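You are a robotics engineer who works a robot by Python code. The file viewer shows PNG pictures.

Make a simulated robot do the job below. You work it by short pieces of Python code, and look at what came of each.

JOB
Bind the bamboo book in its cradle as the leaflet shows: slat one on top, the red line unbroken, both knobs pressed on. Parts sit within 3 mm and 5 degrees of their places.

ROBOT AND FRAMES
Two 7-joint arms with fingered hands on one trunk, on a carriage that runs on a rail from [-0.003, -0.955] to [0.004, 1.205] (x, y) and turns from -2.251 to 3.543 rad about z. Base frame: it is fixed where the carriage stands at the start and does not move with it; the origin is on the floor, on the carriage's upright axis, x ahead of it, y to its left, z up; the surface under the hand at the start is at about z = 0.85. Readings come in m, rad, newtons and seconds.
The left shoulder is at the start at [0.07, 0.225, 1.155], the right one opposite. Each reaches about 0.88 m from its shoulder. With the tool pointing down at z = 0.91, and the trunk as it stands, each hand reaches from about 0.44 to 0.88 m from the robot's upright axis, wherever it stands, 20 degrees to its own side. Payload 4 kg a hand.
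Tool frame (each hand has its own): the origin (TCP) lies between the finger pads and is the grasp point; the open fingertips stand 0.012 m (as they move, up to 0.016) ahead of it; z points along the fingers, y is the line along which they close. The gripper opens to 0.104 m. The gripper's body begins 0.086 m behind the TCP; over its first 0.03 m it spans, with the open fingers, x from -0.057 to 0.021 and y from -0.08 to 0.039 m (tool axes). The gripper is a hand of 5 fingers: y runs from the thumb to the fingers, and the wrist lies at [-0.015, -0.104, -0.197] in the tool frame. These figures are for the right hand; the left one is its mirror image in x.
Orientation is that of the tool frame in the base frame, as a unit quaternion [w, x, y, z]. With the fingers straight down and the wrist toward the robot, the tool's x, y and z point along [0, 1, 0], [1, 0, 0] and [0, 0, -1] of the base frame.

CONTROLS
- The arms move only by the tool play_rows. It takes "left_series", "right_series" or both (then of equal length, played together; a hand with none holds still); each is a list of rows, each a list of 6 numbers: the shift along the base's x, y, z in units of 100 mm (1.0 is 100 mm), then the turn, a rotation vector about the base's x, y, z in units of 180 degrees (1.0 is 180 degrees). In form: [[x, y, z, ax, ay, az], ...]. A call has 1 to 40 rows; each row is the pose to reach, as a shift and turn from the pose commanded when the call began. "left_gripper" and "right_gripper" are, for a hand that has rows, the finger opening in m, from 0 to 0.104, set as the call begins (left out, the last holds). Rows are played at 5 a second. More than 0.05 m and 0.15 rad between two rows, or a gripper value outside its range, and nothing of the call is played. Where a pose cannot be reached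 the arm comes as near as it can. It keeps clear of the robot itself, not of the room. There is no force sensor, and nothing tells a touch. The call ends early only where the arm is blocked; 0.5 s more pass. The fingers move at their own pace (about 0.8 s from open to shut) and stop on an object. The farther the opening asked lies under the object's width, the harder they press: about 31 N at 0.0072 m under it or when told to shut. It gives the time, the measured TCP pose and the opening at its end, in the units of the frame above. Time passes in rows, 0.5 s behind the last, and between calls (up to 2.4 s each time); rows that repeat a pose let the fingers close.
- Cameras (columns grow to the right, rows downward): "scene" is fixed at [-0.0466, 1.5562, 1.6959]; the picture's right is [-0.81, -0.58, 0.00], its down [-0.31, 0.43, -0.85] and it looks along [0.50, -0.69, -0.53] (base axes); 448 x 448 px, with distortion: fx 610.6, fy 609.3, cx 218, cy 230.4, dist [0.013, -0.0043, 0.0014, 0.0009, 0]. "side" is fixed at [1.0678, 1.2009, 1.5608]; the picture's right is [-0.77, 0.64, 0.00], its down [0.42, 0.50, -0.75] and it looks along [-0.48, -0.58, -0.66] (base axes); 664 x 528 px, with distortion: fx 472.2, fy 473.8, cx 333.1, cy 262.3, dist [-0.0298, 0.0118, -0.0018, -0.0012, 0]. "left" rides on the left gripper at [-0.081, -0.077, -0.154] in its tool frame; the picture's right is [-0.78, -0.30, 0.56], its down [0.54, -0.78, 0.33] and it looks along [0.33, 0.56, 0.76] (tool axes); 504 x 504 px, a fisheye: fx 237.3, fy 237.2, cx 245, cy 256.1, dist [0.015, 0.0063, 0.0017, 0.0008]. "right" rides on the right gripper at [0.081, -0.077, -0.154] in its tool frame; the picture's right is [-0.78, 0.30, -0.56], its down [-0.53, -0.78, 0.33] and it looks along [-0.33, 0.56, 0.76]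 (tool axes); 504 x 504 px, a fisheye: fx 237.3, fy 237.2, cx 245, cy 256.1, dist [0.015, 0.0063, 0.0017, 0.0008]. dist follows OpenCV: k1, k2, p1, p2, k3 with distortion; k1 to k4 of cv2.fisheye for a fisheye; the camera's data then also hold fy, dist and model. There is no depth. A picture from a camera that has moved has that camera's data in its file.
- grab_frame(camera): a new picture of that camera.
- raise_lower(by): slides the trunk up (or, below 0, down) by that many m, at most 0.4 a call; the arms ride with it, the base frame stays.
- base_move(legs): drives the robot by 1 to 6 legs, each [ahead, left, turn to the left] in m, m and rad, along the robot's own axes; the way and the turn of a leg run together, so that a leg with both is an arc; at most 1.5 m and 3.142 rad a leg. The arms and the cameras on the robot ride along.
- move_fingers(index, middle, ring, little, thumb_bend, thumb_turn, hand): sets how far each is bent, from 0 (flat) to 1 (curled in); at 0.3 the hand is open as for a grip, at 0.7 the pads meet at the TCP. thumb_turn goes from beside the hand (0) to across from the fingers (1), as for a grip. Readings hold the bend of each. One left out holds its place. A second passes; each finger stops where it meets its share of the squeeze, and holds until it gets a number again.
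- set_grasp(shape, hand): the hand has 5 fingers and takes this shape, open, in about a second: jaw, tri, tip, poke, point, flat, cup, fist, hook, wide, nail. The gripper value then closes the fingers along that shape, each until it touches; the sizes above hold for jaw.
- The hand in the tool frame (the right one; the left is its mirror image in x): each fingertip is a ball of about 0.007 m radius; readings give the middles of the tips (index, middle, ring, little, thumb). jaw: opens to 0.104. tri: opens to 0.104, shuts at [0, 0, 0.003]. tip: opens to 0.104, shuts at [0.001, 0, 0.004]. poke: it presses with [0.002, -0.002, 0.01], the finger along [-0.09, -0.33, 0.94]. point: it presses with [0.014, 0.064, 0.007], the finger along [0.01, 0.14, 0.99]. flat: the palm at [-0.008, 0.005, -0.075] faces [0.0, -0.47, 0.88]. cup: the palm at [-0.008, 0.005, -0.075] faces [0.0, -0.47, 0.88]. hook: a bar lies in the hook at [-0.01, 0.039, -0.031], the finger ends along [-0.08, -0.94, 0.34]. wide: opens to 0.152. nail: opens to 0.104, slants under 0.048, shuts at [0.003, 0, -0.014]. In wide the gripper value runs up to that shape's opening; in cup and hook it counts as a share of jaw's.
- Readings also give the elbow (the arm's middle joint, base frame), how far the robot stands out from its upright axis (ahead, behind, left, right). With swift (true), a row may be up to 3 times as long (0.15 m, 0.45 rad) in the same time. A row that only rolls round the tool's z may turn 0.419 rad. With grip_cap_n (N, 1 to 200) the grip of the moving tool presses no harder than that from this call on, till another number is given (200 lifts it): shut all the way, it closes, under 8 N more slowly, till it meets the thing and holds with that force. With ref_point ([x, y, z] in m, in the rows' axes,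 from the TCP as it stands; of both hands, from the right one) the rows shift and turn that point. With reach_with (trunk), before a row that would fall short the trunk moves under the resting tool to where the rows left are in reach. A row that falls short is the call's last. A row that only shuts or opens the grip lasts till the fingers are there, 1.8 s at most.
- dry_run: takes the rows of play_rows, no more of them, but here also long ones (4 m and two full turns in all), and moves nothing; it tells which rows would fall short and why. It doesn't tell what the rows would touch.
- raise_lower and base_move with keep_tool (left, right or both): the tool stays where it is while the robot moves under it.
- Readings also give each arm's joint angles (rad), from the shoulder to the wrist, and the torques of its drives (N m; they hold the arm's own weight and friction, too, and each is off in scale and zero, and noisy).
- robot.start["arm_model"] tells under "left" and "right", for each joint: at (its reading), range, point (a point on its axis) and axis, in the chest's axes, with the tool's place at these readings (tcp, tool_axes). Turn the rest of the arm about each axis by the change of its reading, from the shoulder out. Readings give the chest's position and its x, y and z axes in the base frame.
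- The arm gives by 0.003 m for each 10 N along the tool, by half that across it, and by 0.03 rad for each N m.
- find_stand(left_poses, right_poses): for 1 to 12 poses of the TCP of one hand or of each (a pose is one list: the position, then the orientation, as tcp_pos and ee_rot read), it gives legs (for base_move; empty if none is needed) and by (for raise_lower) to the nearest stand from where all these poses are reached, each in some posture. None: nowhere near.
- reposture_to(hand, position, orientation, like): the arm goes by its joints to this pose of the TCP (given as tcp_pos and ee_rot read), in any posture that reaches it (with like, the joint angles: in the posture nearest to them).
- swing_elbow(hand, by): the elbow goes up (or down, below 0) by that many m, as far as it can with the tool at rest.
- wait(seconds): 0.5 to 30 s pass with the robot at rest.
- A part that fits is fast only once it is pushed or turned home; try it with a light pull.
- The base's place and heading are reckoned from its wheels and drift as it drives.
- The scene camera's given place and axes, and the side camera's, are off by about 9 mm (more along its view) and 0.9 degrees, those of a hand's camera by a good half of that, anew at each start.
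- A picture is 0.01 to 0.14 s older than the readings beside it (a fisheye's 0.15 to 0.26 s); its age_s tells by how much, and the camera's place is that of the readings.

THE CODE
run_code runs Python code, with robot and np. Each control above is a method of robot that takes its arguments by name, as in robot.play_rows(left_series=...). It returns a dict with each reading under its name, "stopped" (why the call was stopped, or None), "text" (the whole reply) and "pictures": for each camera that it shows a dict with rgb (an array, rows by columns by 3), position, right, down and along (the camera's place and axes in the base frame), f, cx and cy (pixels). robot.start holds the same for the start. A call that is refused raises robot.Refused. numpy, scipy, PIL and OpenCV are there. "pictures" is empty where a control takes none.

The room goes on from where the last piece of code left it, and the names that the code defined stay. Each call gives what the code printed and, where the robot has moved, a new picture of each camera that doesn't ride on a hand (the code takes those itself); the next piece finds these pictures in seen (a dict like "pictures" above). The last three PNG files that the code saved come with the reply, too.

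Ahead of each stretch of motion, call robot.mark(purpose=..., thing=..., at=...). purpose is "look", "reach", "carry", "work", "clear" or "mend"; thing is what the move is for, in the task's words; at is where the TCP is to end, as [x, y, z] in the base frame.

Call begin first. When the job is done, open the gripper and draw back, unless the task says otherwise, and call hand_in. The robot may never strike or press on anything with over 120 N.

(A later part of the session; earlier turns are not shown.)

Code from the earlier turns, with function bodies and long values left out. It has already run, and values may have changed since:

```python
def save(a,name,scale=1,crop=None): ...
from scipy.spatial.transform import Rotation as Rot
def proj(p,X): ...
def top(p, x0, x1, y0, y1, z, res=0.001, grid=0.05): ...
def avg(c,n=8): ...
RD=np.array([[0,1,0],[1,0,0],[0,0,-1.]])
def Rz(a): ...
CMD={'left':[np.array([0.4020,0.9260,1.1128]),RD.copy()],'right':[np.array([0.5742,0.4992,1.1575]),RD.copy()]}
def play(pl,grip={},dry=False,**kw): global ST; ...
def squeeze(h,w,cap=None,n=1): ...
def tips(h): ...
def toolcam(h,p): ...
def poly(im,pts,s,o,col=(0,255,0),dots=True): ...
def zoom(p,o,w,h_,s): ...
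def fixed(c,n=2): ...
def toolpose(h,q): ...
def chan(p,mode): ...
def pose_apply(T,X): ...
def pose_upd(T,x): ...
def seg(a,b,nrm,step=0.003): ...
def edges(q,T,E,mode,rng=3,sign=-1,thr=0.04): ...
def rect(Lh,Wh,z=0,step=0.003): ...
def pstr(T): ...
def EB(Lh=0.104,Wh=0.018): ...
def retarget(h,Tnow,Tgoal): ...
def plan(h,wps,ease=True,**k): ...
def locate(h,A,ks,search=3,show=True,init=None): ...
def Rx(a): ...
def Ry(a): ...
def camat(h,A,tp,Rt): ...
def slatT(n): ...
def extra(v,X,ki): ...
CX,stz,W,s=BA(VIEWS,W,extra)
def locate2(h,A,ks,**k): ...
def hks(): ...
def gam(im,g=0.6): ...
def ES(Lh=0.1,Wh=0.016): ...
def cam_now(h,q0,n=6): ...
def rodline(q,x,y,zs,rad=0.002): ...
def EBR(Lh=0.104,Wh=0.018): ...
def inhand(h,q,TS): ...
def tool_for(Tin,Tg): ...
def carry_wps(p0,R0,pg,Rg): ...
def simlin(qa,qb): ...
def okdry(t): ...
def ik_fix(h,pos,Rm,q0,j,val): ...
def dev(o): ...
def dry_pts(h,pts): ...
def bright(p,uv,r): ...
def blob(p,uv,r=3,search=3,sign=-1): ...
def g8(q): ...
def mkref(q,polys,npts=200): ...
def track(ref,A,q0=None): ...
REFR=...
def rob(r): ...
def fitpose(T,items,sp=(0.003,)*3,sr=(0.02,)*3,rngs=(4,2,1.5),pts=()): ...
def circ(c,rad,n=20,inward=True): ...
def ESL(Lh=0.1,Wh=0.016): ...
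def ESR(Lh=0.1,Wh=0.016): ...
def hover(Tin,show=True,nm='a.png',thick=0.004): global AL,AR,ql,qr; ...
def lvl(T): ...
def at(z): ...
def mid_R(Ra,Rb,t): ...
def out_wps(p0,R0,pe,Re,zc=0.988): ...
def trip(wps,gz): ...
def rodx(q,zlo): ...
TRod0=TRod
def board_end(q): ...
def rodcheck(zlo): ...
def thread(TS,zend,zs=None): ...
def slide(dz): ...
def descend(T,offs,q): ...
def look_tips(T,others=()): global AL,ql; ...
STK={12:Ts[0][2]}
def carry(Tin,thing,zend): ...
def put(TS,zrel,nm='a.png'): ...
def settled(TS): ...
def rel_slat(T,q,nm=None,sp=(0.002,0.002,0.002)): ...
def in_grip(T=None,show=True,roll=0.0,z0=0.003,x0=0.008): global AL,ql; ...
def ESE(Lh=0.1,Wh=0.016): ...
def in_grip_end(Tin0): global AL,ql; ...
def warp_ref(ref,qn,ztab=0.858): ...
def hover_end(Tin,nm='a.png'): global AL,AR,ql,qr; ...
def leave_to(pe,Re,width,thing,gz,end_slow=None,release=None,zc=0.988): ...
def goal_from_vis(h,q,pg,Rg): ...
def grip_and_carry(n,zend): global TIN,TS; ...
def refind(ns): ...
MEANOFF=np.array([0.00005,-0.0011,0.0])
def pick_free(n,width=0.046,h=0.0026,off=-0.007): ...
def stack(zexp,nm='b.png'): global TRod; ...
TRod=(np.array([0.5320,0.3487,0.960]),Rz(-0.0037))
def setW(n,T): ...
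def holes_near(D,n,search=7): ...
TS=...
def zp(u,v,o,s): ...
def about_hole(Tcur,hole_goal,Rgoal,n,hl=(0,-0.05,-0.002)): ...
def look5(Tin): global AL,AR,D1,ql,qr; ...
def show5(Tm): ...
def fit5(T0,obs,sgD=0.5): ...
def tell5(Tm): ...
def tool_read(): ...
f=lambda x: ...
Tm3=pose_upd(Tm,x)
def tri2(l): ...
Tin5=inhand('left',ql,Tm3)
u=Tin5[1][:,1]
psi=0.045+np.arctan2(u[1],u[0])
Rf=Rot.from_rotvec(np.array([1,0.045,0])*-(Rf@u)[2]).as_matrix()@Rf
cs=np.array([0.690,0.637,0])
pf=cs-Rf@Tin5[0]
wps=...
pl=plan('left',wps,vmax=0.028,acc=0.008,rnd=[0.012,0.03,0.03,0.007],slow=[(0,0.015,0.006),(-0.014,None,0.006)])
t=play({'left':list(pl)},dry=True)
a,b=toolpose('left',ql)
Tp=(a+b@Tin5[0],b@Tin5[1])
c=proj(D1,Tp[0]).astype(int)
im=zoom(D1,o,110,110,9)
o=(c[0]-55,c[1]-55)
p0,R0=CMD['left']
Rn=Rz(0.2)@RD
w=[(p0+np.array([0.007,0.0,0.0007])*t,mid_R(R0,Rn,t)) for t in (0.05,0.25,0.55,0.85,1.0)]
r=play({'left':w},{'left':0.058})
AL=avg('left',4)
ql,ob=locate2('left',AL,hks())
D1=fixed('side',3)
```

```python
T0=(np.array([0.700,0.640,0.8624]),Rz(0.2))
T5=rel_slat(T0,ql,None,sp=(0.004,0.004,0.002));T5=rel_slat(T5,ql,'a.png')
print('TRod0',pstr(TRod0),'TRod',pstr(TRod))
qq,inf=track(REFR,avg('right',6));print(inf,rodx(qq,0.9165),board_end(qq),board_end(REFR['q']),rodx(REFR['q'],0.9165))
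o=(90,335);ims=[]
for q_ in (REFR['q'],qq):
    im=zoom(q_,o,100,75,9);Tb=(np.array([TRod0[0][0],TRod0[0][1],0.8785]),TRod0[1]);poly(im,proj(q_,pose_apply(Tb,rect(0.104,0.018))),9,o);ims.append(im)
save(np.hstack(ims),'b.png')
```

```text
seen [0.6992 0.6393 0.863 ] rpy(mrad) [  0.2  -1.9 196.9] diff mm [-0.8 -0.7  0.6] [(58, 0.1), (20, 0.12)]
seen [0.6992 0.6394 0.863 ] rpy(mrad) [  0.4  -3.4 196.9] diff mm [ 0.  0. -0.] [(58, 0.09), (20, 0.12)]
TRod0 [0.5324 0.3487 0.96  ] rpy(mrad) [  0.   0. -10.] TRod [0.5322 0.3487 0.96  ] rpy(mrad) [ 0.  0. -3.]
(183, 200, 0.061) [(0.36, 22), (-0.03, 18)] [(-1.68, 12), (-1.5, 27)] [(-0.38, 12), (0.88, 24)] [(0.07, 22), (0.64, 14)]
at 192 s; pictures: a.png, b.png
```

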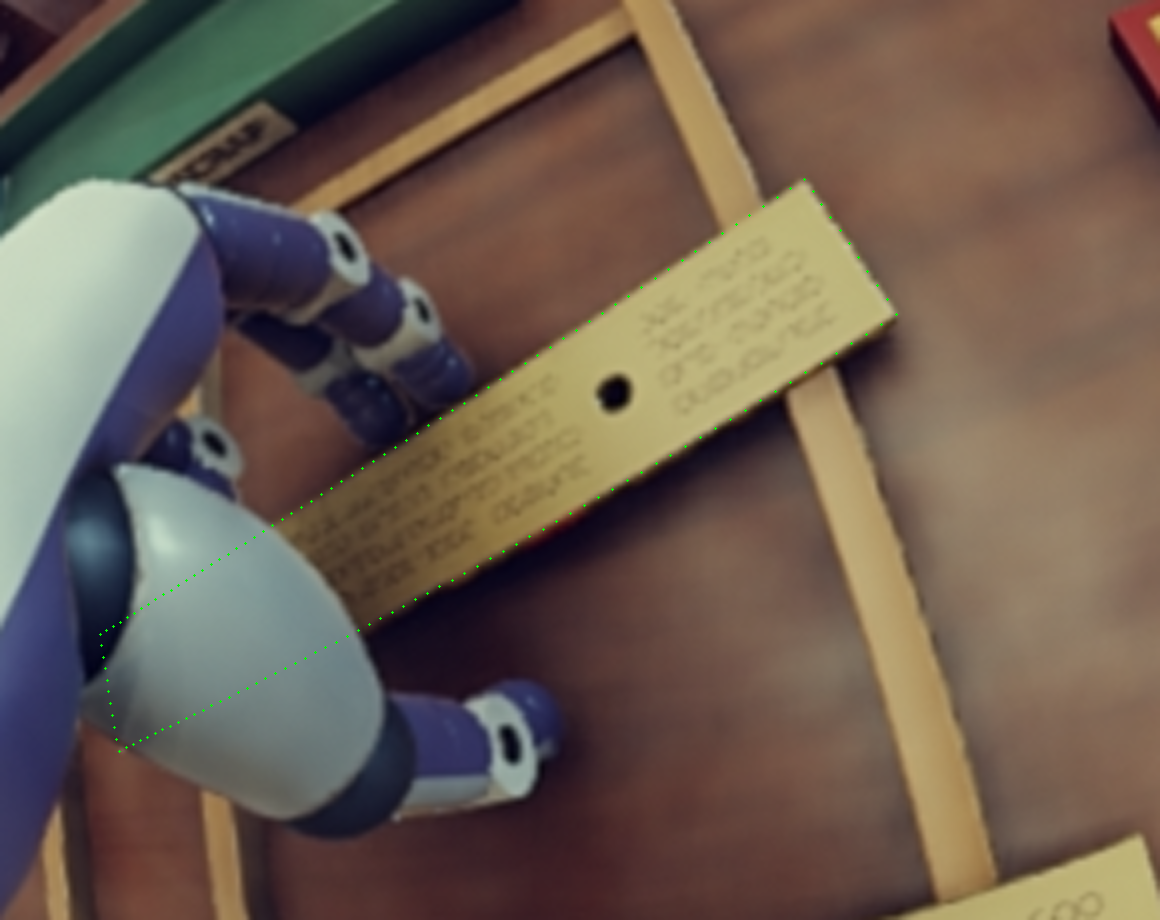

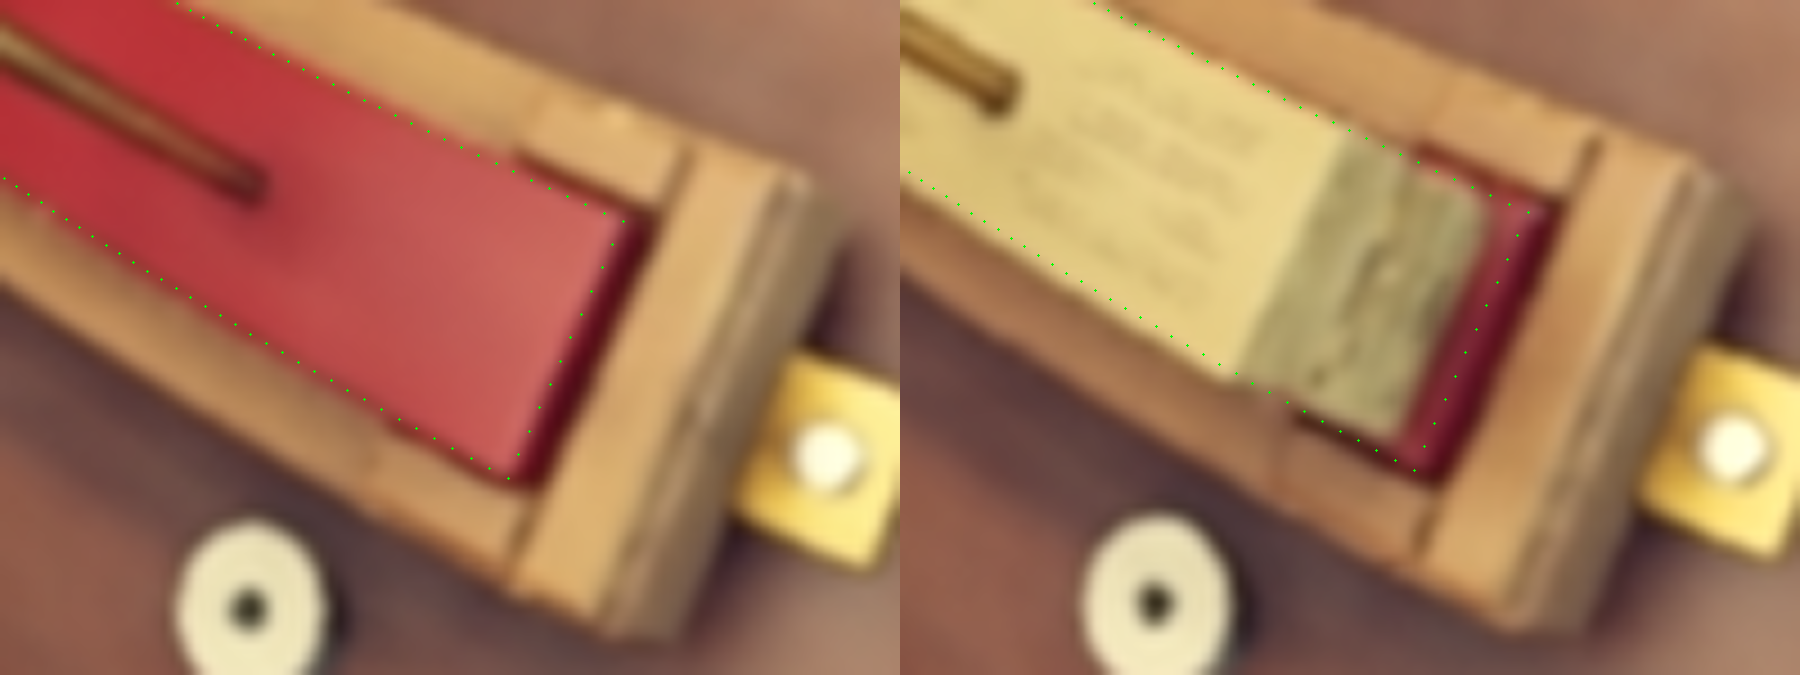

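```python
T=(T5[0],Rz(0.1969));Rg=T[1]@RD
pg,Rc=goal_from_vis('left',ql,pose_apply(T,[0.0005,-0.0075,0.0028]),Rg);pg[2]=0.8657
print(pg-CMD['left'][0])
robot.mark(purpose="reach",thing="slat 5",at=list(map(float,pg)))
p0=CMD['left'][0]
r=play({'left':[(p0+(pg-p0)*0.6,Rc),(pg,Rc)]},{'left':0.046})
TRod=(TRod[0]+[0,-0.001,0],TRod[1])
def carry(Tin,thing,zend,zh=0.0115):
    Ti=(Tin[0],(lambda v:Rot.from_rotvec([0,v[1],v[2]]).as_matrix())(Rot.from_matrix(Tin[1]@RD).as_rotvec())@RD.T)
    pg,Rg=tool_for(Ti,(TRod[0]+[0,0,zh],TRod[1]));pg=pg-MEANOFF
    wps=carry_wps(*CMD['left'],pg,Rg);pl=plan('left',wps,rnd=[0.02,0.06,0.015],slow=[(0,0.008,0.008),(-0.06,None,0.025),(-0.025,None,0.011),(-0.003,None,0.0015)])
    pl=pl+[pl[-1]]
    t=play({'left':list(pl)},dry=True);assert okdry(t),t
    robot.mark(purpose="carry",thing=thing,at=[pg[0],pg[1],zend])
    r=play({'left':pl});print(tips('left')[[0,1,4]].tolist(),r['left_joint angles'])
grip_and_carry(5,0.926)
def rod_left(q,zlo,zhi):
    P_=pose_apply(TRod,[0,-0.05,0]);m=rodline(q,P_[0],P_[1],np.arange(zlo,zhi,0.001));d=[]
    for z,u,n,w_ in m:
        X=np.array([P_[0],P_[1],z]);k=(proj(q,X+[0,0.001,0])-proj(q,X))@n;d.append((round(z,3),round(((u-proj(q,X))@n)/k,2),round(w_*1000,1)))
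    return d
print(rod_left(ql,0.918,0.94))
```

```text
[0.00929527 0.00240288 0.0005    ]
left t 193.4 cmd [0.7018 0.6331 0.8657] read-cmd mm [-0.2 -1.2  1. ] mrad [-3. -3. -2.] w 0.0413 stopped None
left t 194.5 cmd [0.7018 0.6331 0.8657] read-cmd mm [-0.2 -0.8  1.1] mrad [-3. -3. -1.] w 0.0277 stopped None
[[-0.0074, 0.0213, 0.0033], [0.0084, 0.0213, 0.0036], [-0.0001, -0.0221, 0.0029]]
in hand [ 7.4 -0.8  2.7] [-4.5  4.5 -7.2] [(62, 0.09), (20, 0.05)]
left t 198.3 cmd [0.5328 0.3414 0.9743] read-cmd mm [-0.9  0.9 -0.4] mrad [2. 3. 2.] w 0.0271 stopped None
[[-0.0095, 0.0206, 0.0033], [0.0096, 0.0203, 0.0037], [-0.0001, -0.0221, 0.0029]] [1.84, 0.063, -1.7, 1.641, 1.187, -1.447, 1.621]
track (195, 200, 0.039) (172, 200, 0.061) vis-cmd [-0.5 -0.7 -0. ] [1.8 5.7 4.9]
slat [0.5329 0.348  0.9714] rpy(mrad) [26.3 15.2 -6.7] [(62, 0.07), (20, 0.31), (14, 0.09)] hole res [[0.1, 0.64], [-0.05, 0.02]]
hole-rod mm R,L [[0.5, 0.4, 8.1], [0.8, 0.4, 10.7]]
[(-1.11, 12), (0.68, 17)] [7.4 0.5 2.8]
[(np.float64(0.92), np.float64(0.07), np.float64(7.4)), (np.float64(0.921), np.float64(0.23), np.float64(7.1)), (np.float64(0.922), np.float64(0.55), np.float64(6.5)), (np.float64(0.923), np.float64(0.91), np.float64(5.8)), (np.float64(0.924), np.float64(1.32), np.float64(5.3)), (np.float64(0.929), np.float64(0.25), np.float64(8.3)), (np.float64(0.93), np.float64(-0.48), np.float64(6.3)), (np.float64(0.931), np.float64(0.12), np.float64(6.8)), (np.float64(0.932), np.float64(0.52), np.float64(6.9)), (np.float64(0.933), np.float64(0.58), np.float64(7.3))]
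at 198 s; pictures: scene, side, b.png, a.png
```

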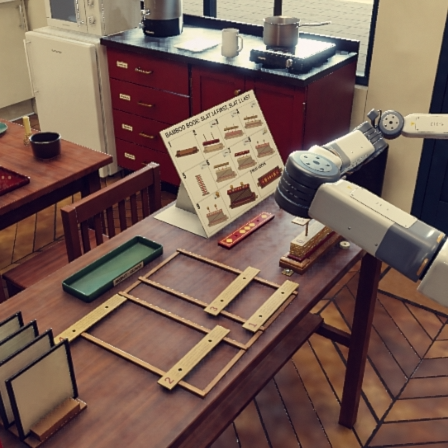

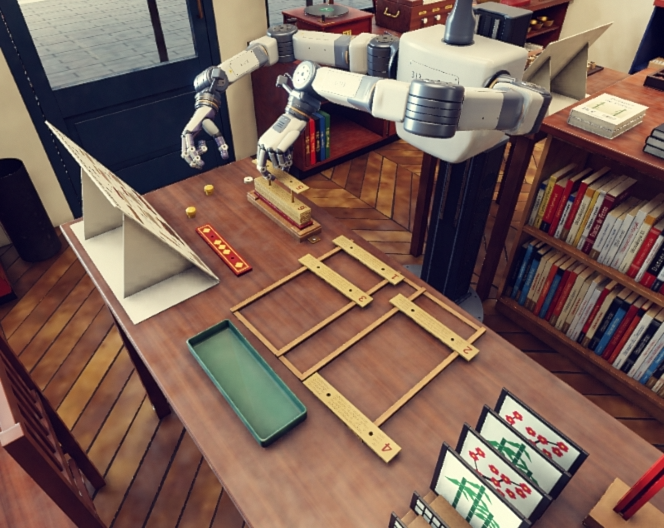

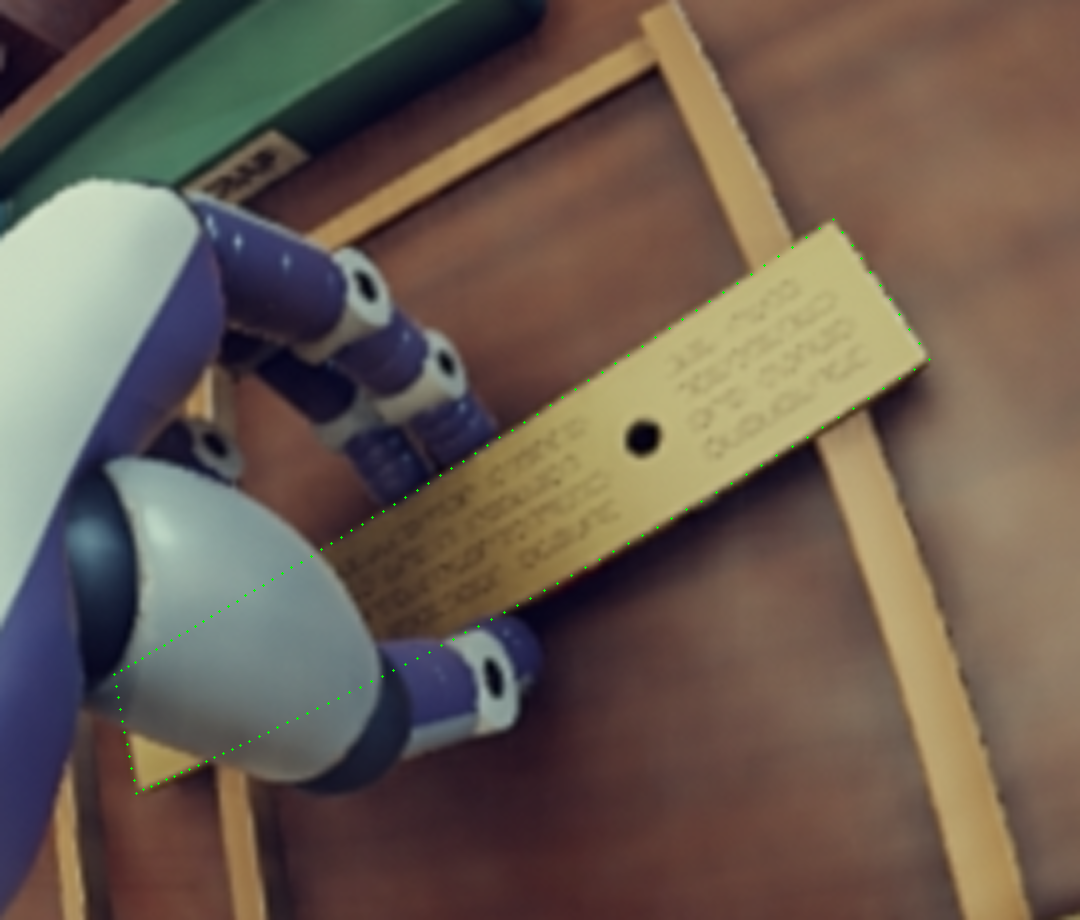

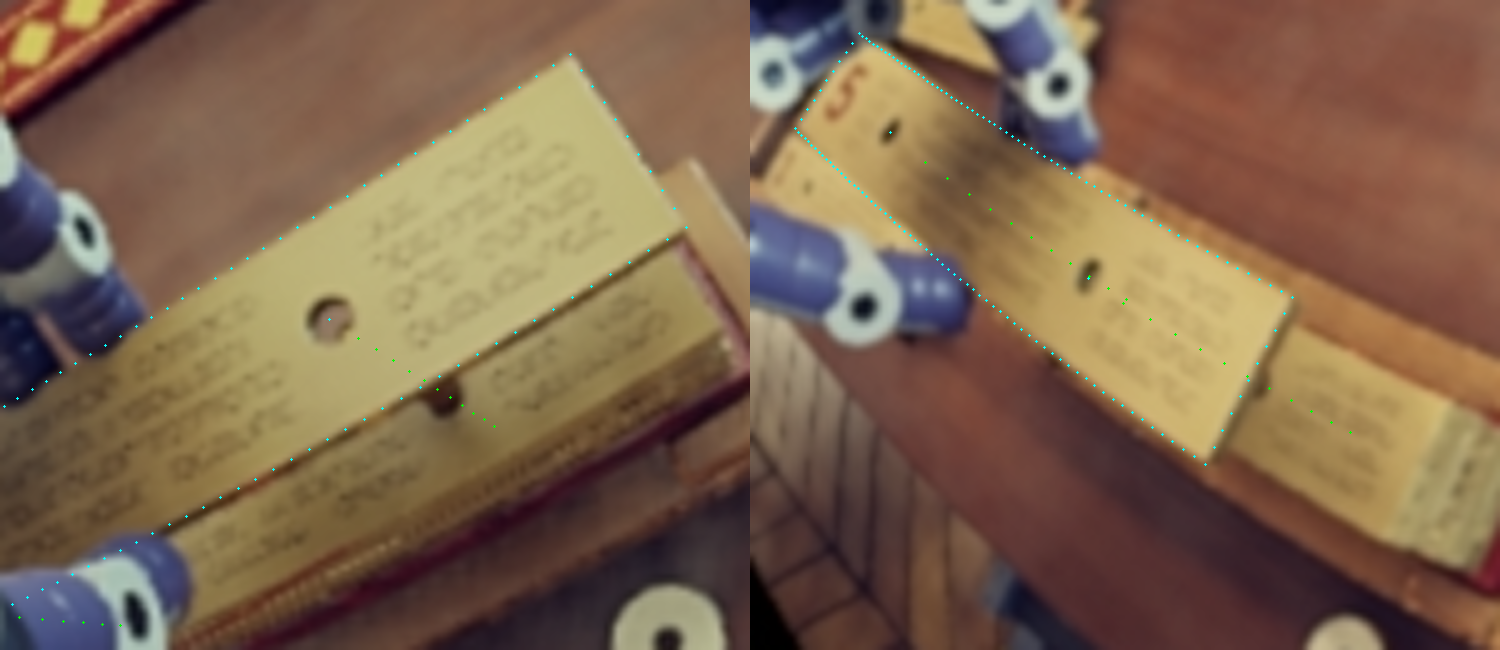

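```python
TRod=(np.array([TRod[0][0],0.3481,0.96]),TRod[1])
def engage(TS,z=0.9590,dx=-0.0002):
    Ti=inhand('left',ql,TS);Tl=lvl(settled(TS));z0=Tl[0][2]
    g=lambda z_:retarget('left',Tl,(at(z_)[0]+[dx,0,0],TRod[1]))
    zs=[min(z0-0.0015,0.9700),0.9678,0.9652,0.9625,0.9602,z,z]
    r=play({'left':[g(z_) for z_ in zs]});ez=r['left_tcp_pos'][2]-CMD['left'][0][2]
    T2=hover(Ti);Tj=inhand('left',ql,T2);dv=Rot.from_matrix(Tj[1]@Ti[1].T).as_rotvec()
    print('change in hand',((Tj[0]-Ti[0])*1000).round(1),(dv*1000).round(0),'w',r['left_gripper_width'])
    H=pose_apply(T2,[[0,-0.05,0],[0,0.05,0]])[:,2];print('hole tops',H.round(4))
    return T2,(ez<0.003 and H.max()<0.9632 and abs(dv[1])<0.03)
T2,ok=engage(TS);print(ok)
```

```text
left t 199.9 cmd [0.5315 0.3418 0.962 ] read-cmd mm [ 0.3  0.4 -0.1] mrad [ 2.  0. -5.] w 0.0267 stopped None
track (187, 200, 0.061) (173, 200, 0.06) vis-cmd [-0.2 -1.2 -0.1] [ 4.4  3.3 -1.1]
slat [0.5313 0.3478 0.9591] rpy(mrad) [18.8 12.1  1.3] [(62, 0.09), (16, 0.32), (14, 0.08)] hole res [[0.85, -0.74], [-0.02, -0.06]]
hole-rod mm R,L [[-0.7, -0.2, -3.8], [-1.1, -0.2, -1.9]]
change in hand [-0.1 -0.6 -0.2] [-1. 16. -9.] w 0.0267
hole tops [0.9582 0.9601]
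True
at 200 s; pictures: scene, side, a.png
```

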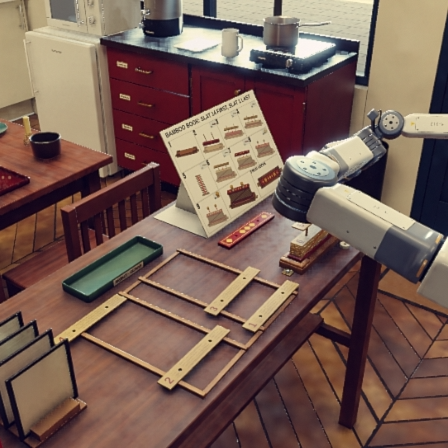

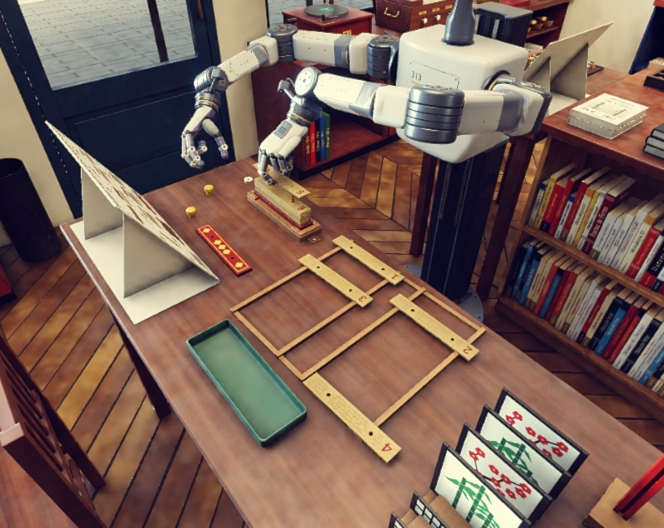

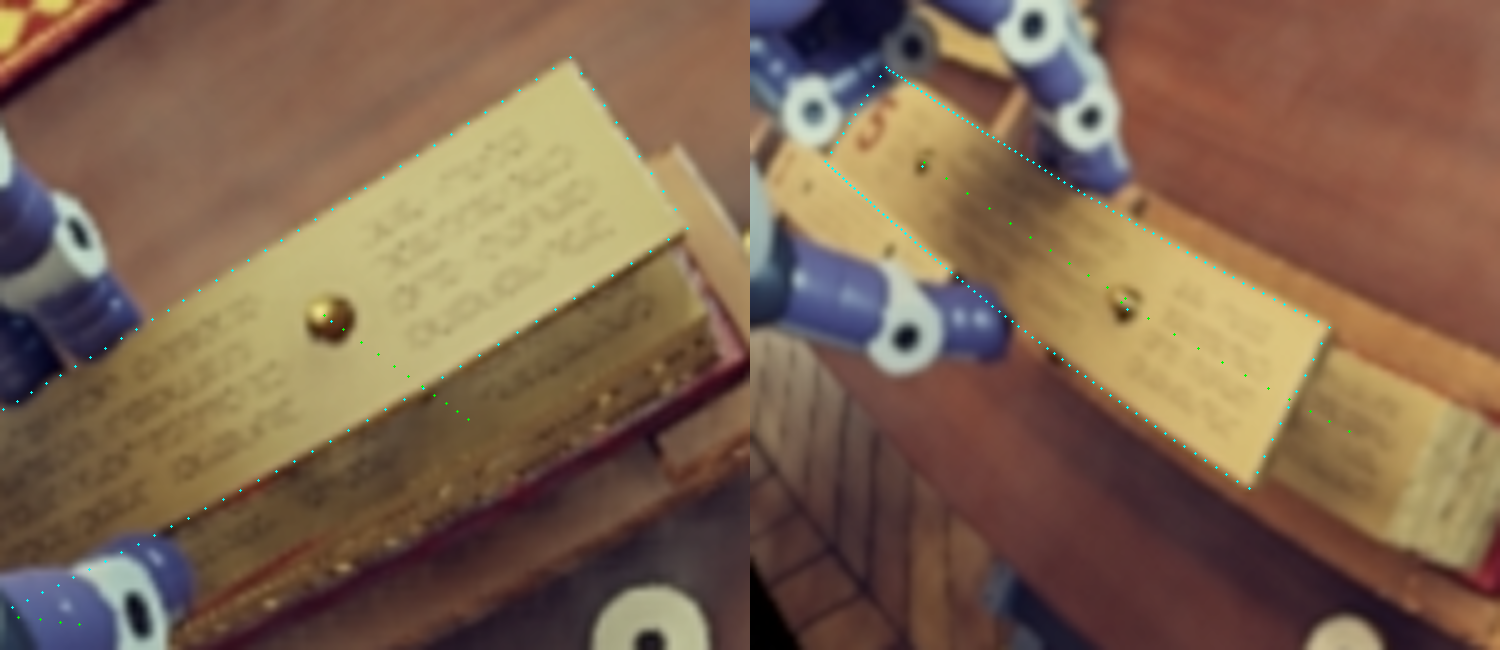

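```python
r=slide(0.9240-T2[0][2])
D1=fixed('side',4)
save(top(D1,0.72,0.88,0.76,1.02,0.860,res=0.00025),'b.png')
print(pstr(slatT(4)),W[(4,0)],W[(4,1)])
S1=fixed('scene',4);save(zoom(S1,(30,265),140,110,7),'c.png')
save(zoom(avg('right',3),(0,270),200,150,5),'a.png')
```

```text
left t 201.0 cmd [0.5315 0.3418 0.9269] read-cmd mm [ 1.3  0.  -0.7] mrad [ 2.  0. -5.] w 0.0267 stopped None
[[-0.0077, 0.0199, 0.0033], [0.0079, 0.0203, 0.0047], [-0.0001, -0.0221, 0.0029]] [16.56, 0.86, 7.1, -0.89, -0.67, 0.04, 0.04]
[0.7778 0.8891 0.8611] rpy(mrad) [36.5  1.  52.2] [0.77519018 0.93898931 0.86292828] [0.78040798 0.83912107 0.85927687]
at 201 s; pictures: scene, side, b.png, c.png, a.png
```

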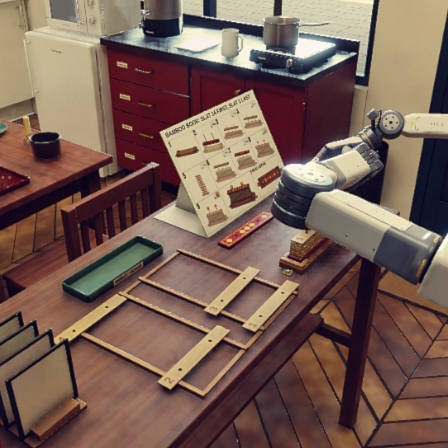

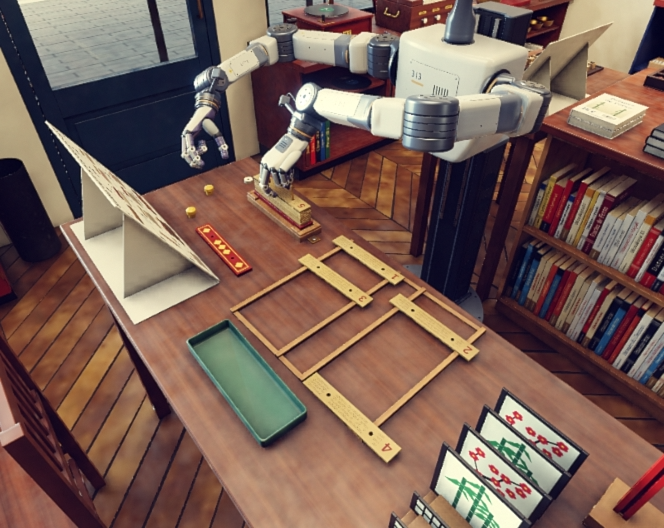

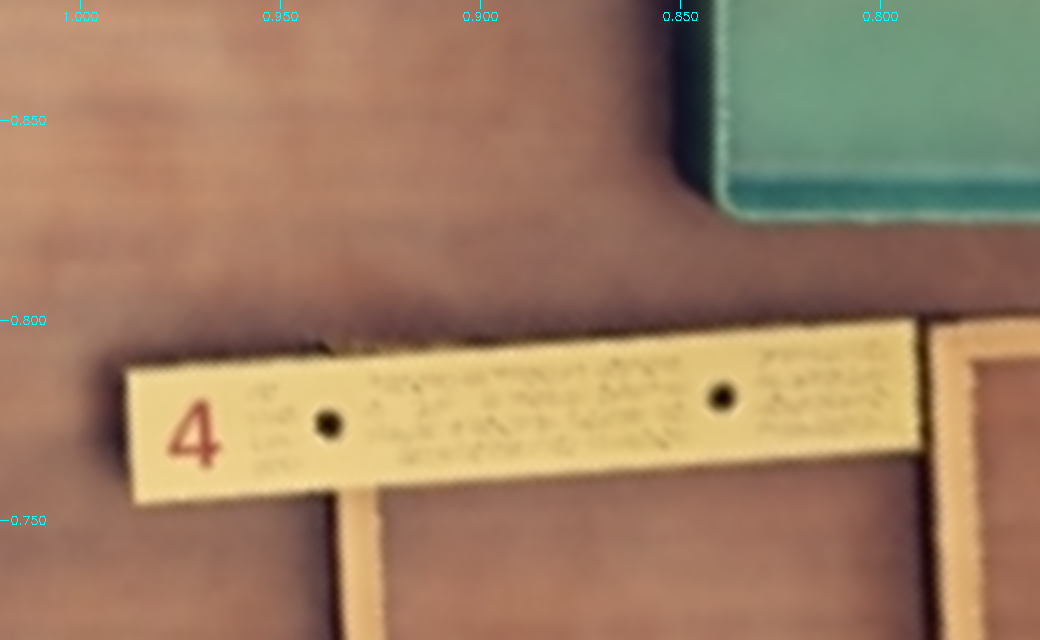

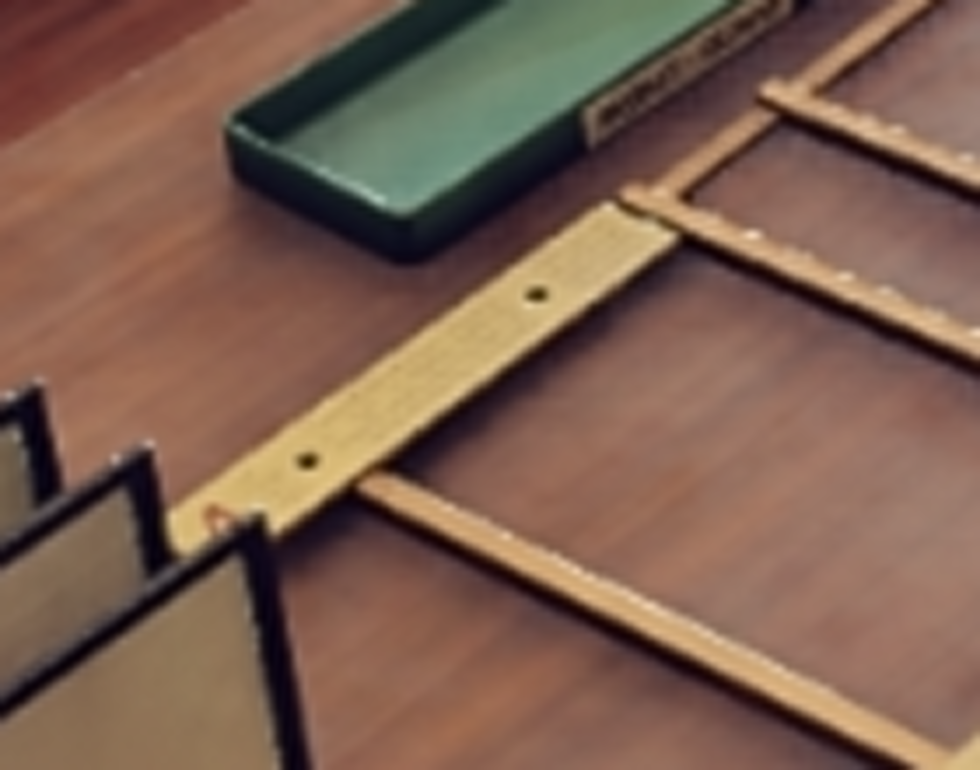

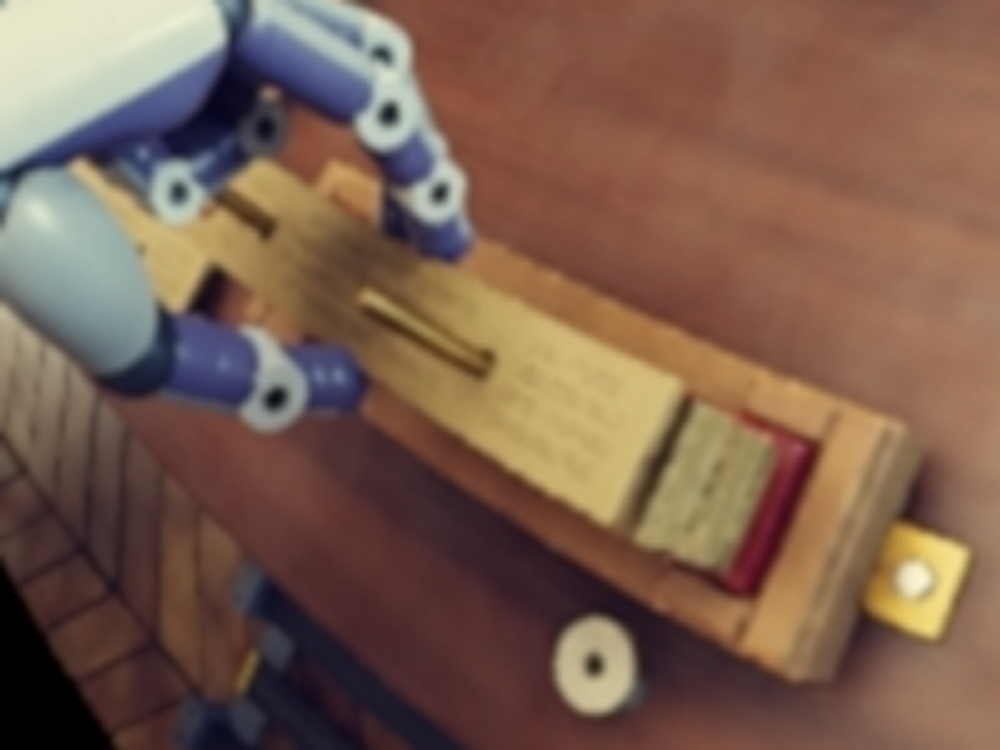

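```python
pick_free(4,h=0.0036)
def stack(zexp,nm='b.png'):
    global TRod
    q,inf=track(REFR,avg('right',5));rx=rodx(q,zexp);be=board_end(q)[0]
    E=seg([-.016,-0.097,0],[-.016,0.097,0],[-1,0,0],0.004)+seg([.016,-0.097,0],[.016,0.097,0],[1,0,0],0.004)+seg([-.013,-.1,0],[.013,-.1,0],[0,-1,0],0.002)+seg([-.013,.1,0],[.013,.1,0],[0,1,0],0.002)
    Ts,info,M=fitpose(at(zexp),[(q,E,'slat',-1)],sp=(0.001,0.0005,0.004),sr=(0.01,0.003,0.01),rngs=(2.5,1.5))
    print('rods dx',rx,'board end',be,inf,'stack top',pstr(Ts),info,'expected %.4f'%zexp)
    if all(r[1]>=5 for r in rx):
        xR=0.5320+(rx[0][0]-0.35)/1000;xL=0.5332+(rx[1][0]-0.7)/1000
        TRod=(np.array([(xR+xL)/2,TRod[0][1],0.960]),Rz(-(xL-xR)/0.1));print('TRod',pstr(TRod))
    o=(0,270);im=zoom(q,o,200,150,5);poly(im,proj(q,pose_apply(Ts,rect(0.1,0.016))),5,o,(0,255,255));save(im,nm);return Ts
Ts=stack(0.9205,'d.png');STK[5]=Ts[0][2]
AL=avg('left',4);ql=camat('left',AL,*CMD['left']);T4=rel_slat(slatT(4),ql,'a.png',sp=(0.003,0.003,0.003))
a,b=toolpose('left',ql);print('tips in slat',(((a+tips('left')[[0,1,4]]@b.T)-T4[0])@T4[1]*1000).round(1).tolist())
```

```text
left t 202.5 cmd [0.5315 0.3418 0.9269] read-cmd mm [ 1.5  0.  -0.4] mrad [ 2.  0. -5.] w 0.0456 stopped None
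left t 207.0 cmd [0.7787 0.8816 0.8641] read-cmd mm [-0.8 -0.3 -0.3] mrad [ 2.  3. -1.] w 0.0456 stopped None
[[-0.0091, 0.0295, 0.0042], [0.0081, 0.0303, 0.0039], [-0.0003, -0.031, 0.0028]] [1.496, 0.637, -1.637, 0.628, 1.55, -0.815, 0.059]
rods dx [(0.39, 19), (-0.19, 13)] board end (-1.88, 12) (177, 200, 0.054) stack top [0.5325 0.3478 0.9201] rpy(mrad) [ 1.7 -0.   2.1] [(119, 0.11)] expected 0.9205
TRod [0.5322 0.3481 0.96  ] rpy(mrad) [ 0.   0.  -2.7]
seen [0.7777 0.8892 0.8605] rpy(mrad) [36.5 -0.7 56.8] diff mm [-0.1  0.2 -0.6] [(62, 0.08), (20, 0.22)]
tips in slat [[30.0, -16.7, -0.3], [30.9, 0.5, -0.0], [-30.4, -7.7, 1.2]]
at 207 s; pictures: scene, side, d.png, a.png
```

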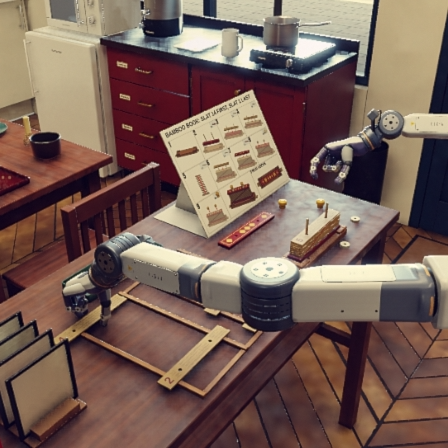

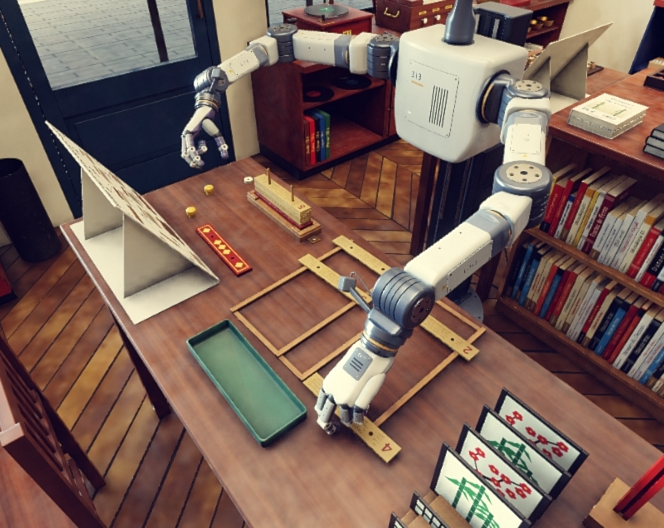

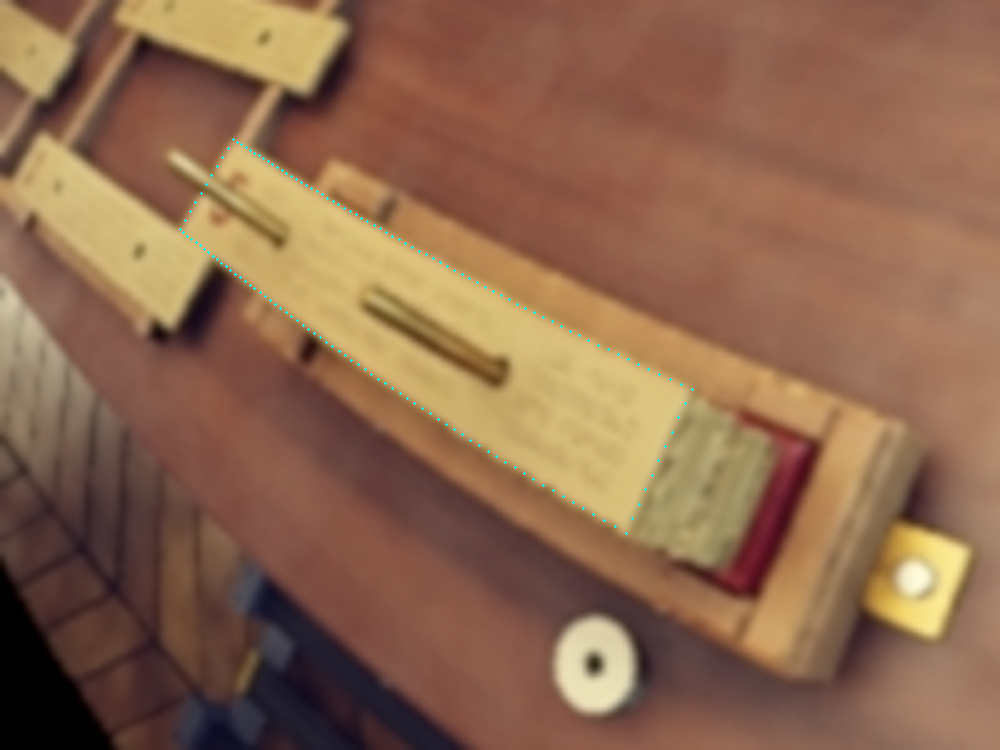

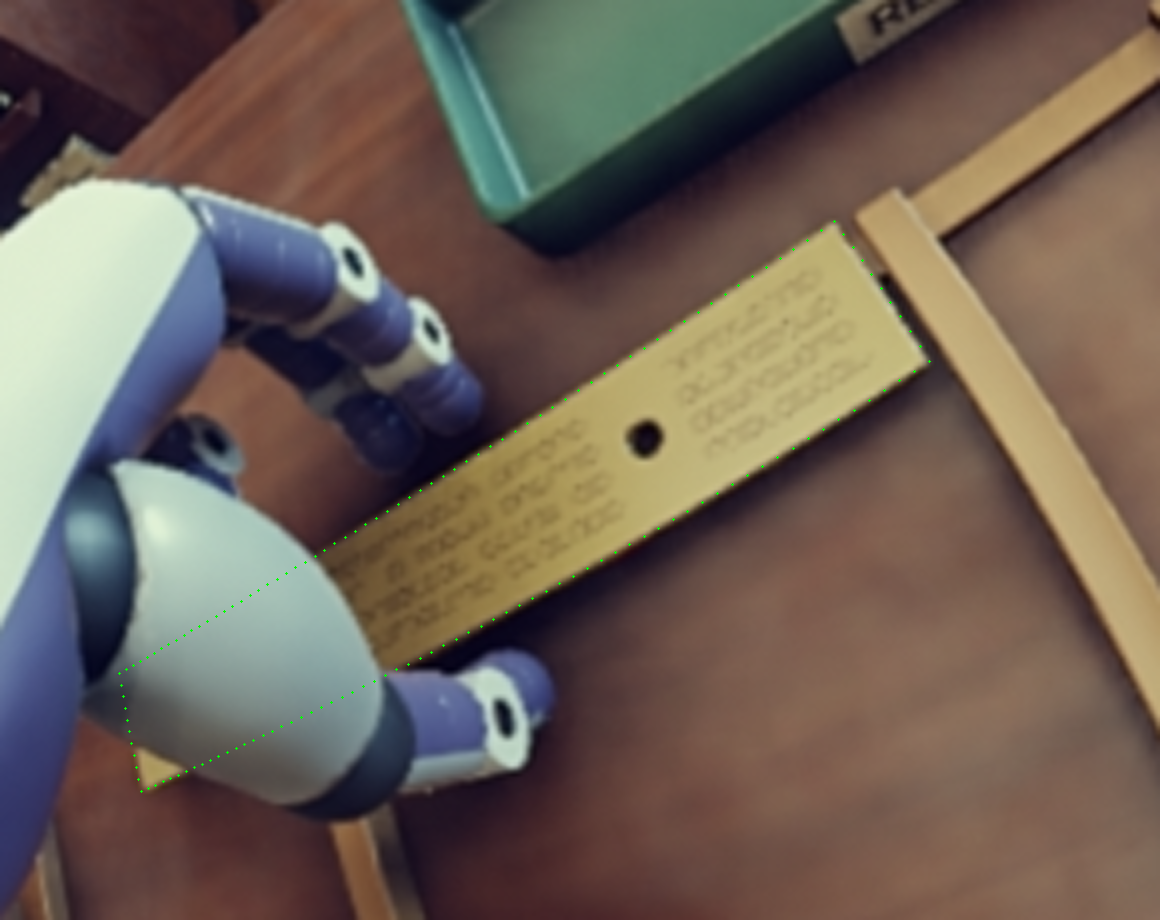

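```python
grip_and_carry(4,0.931);print([d[:2] for d in rod_left(ql,0.922,0.936)])
```

```text
left t 208.6 cmd [0.7787 0.8816 0.8641] read-cmd mm [-0.9 -0.3 -0.5] mrad [ 2.  3. -1.] w 0.0285 stopped None
[[-0.008, 0.0195, 0.0049], [0.009, 0.0186, 0.0035], [0.0006, -0.023, 0.0034]]
in hand [ 7.6 -1.4  1.8] [ -4.1  -9.2 -26.2] [(62, 0.06), (20, 0.09)]
left t 213.3 cmd [0.5333 0.3416 0.9732] read-cmd mm [0.3 1.2 0.6] mrad [ 5. -0.  3.] w 0.0274 stopped None
[[-0.008, 0.0195, 0.0049], [0.0079, 0.0194, 0.0039], [0.0006, -0.023, 0.0034]] [1.854, 0.058, -1.719, 1.639, 1.194, -1.429, 1.606]
track (190, 200, 0.058) (174, 200, 0.055) vis-cmd [-0.3 -1.   0.2] [3.6 1.6 4.2]
slat [0.5327 0.3482 0.9709] rpy(mrad) [-16.2   2.8 -17.9] [(58, 0.12), (20, 0.35), (14, 0.2)] hole res [[0.15, 0.26], [-0.07, 0.02]]
hole-rod mm R,L [[-0.2, 0.1, 9.7], [1.3, 0.0, 8.1]]
[(-1.13, 12), (0.74, 24)] [ 7.6 -0.5  2.6]
[(np.float64(0.922), np.float64(0.56)), (np.float64(0.923), np.float64(0.87)), (np.float64(0.924), np.float64(1.23)), (np.float64(0.925), np.float64(1.54)), (np.float64(0.93), np.float64(-1.15)), (np.float64(0.931), np.float64(-0.35)), (np.float64(0.932), np.float64(0.15)), (np.float64(0.933), np.float64(0.59)), (np.float64(0.934), np.float64(1.04)), (np.float64(0.935), np.float64(2.39))]
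at 213 s; pictures: scene, side, b.png, a.png
```

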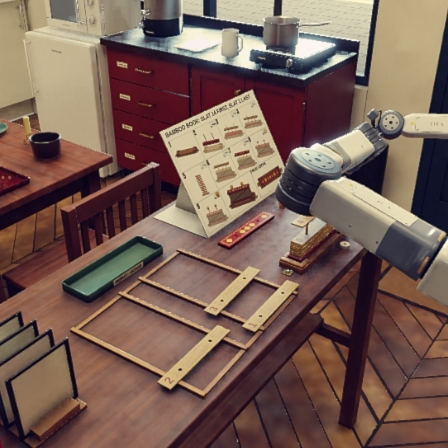

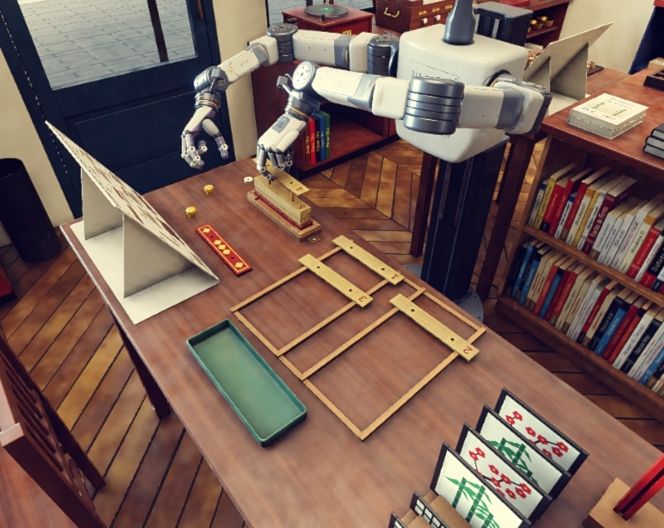

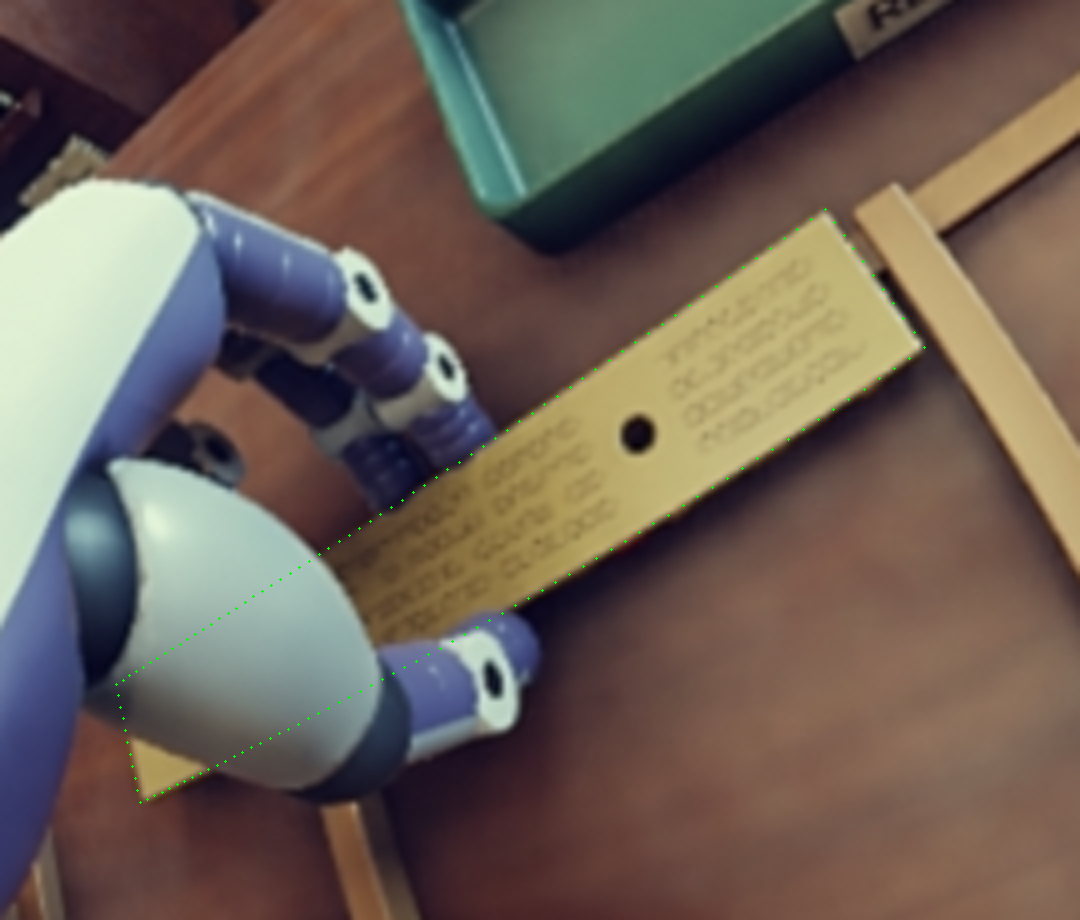

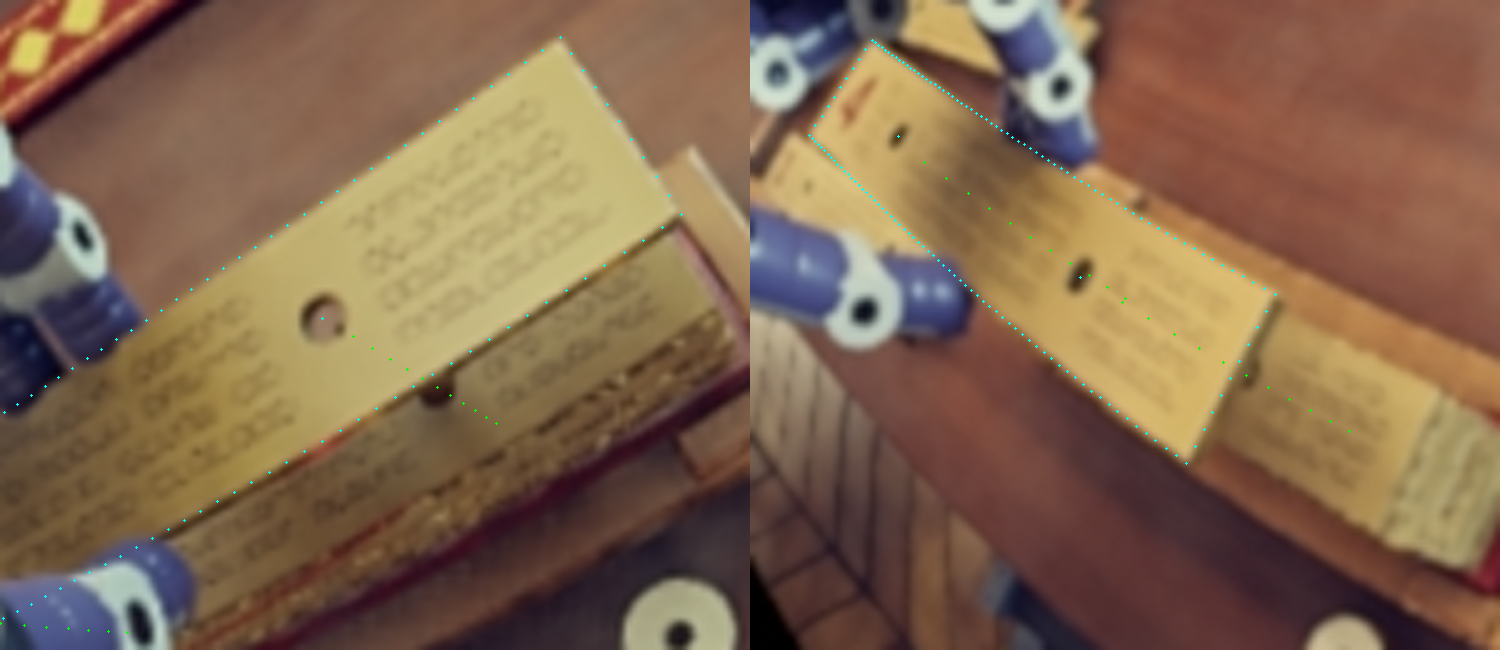

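```python
T2,ok=engage(TS,dx=0.0001);print(ok)
if ok: r=slide(STK[5]+0.004+0.0035-T2[0][2])
```

```text
left t 214.8 cmd [0.5327 0.3415 0.9614] read-cmd mm [-0.4  0.8 -0.2] mrad [-0.  1. -3.] w 0.0274 stopped None
track (183, 200, 0.076) (174, 200, 0.056) vis-cmd [-0.5 -1.2  0.4] [ 0.9  1.5 -0.1]
slat [0.5311 0.3479 0.9597] rpy(mrad) [5.2 8.1 0.5] [(61, 0.09), (16, 0.15), (14, 0.12)] hole res [[0.7, -0.86], [-0.02, -0.09]]
hole-rod mm R,L [[-0.9, -0.2, -2.6], [-1.2, -0.2, -2.1]]
change in hand [-0.1 -0.7 -0.2] [ 6.  6. -6.] w 0.0274
hole tops [0.9594 0.9599]
True
left t 215.8 cmd [0.5327 0.3415 0.9294] read-cmd mm [-0.4  0.2 -0.7] mrad [-0.  1. -2.] w 0.0274 stopped None
[[-0.008, 0.0195, 0.0049], [0.0079, 0.0194, 0.0039], [0.0006, -0.023, 0.0034]] [16.21, 0.84, 6.79, -1.01, -0.75, -0.02, 0.06]
at 216 s; pictures: scene, side, a.png
```

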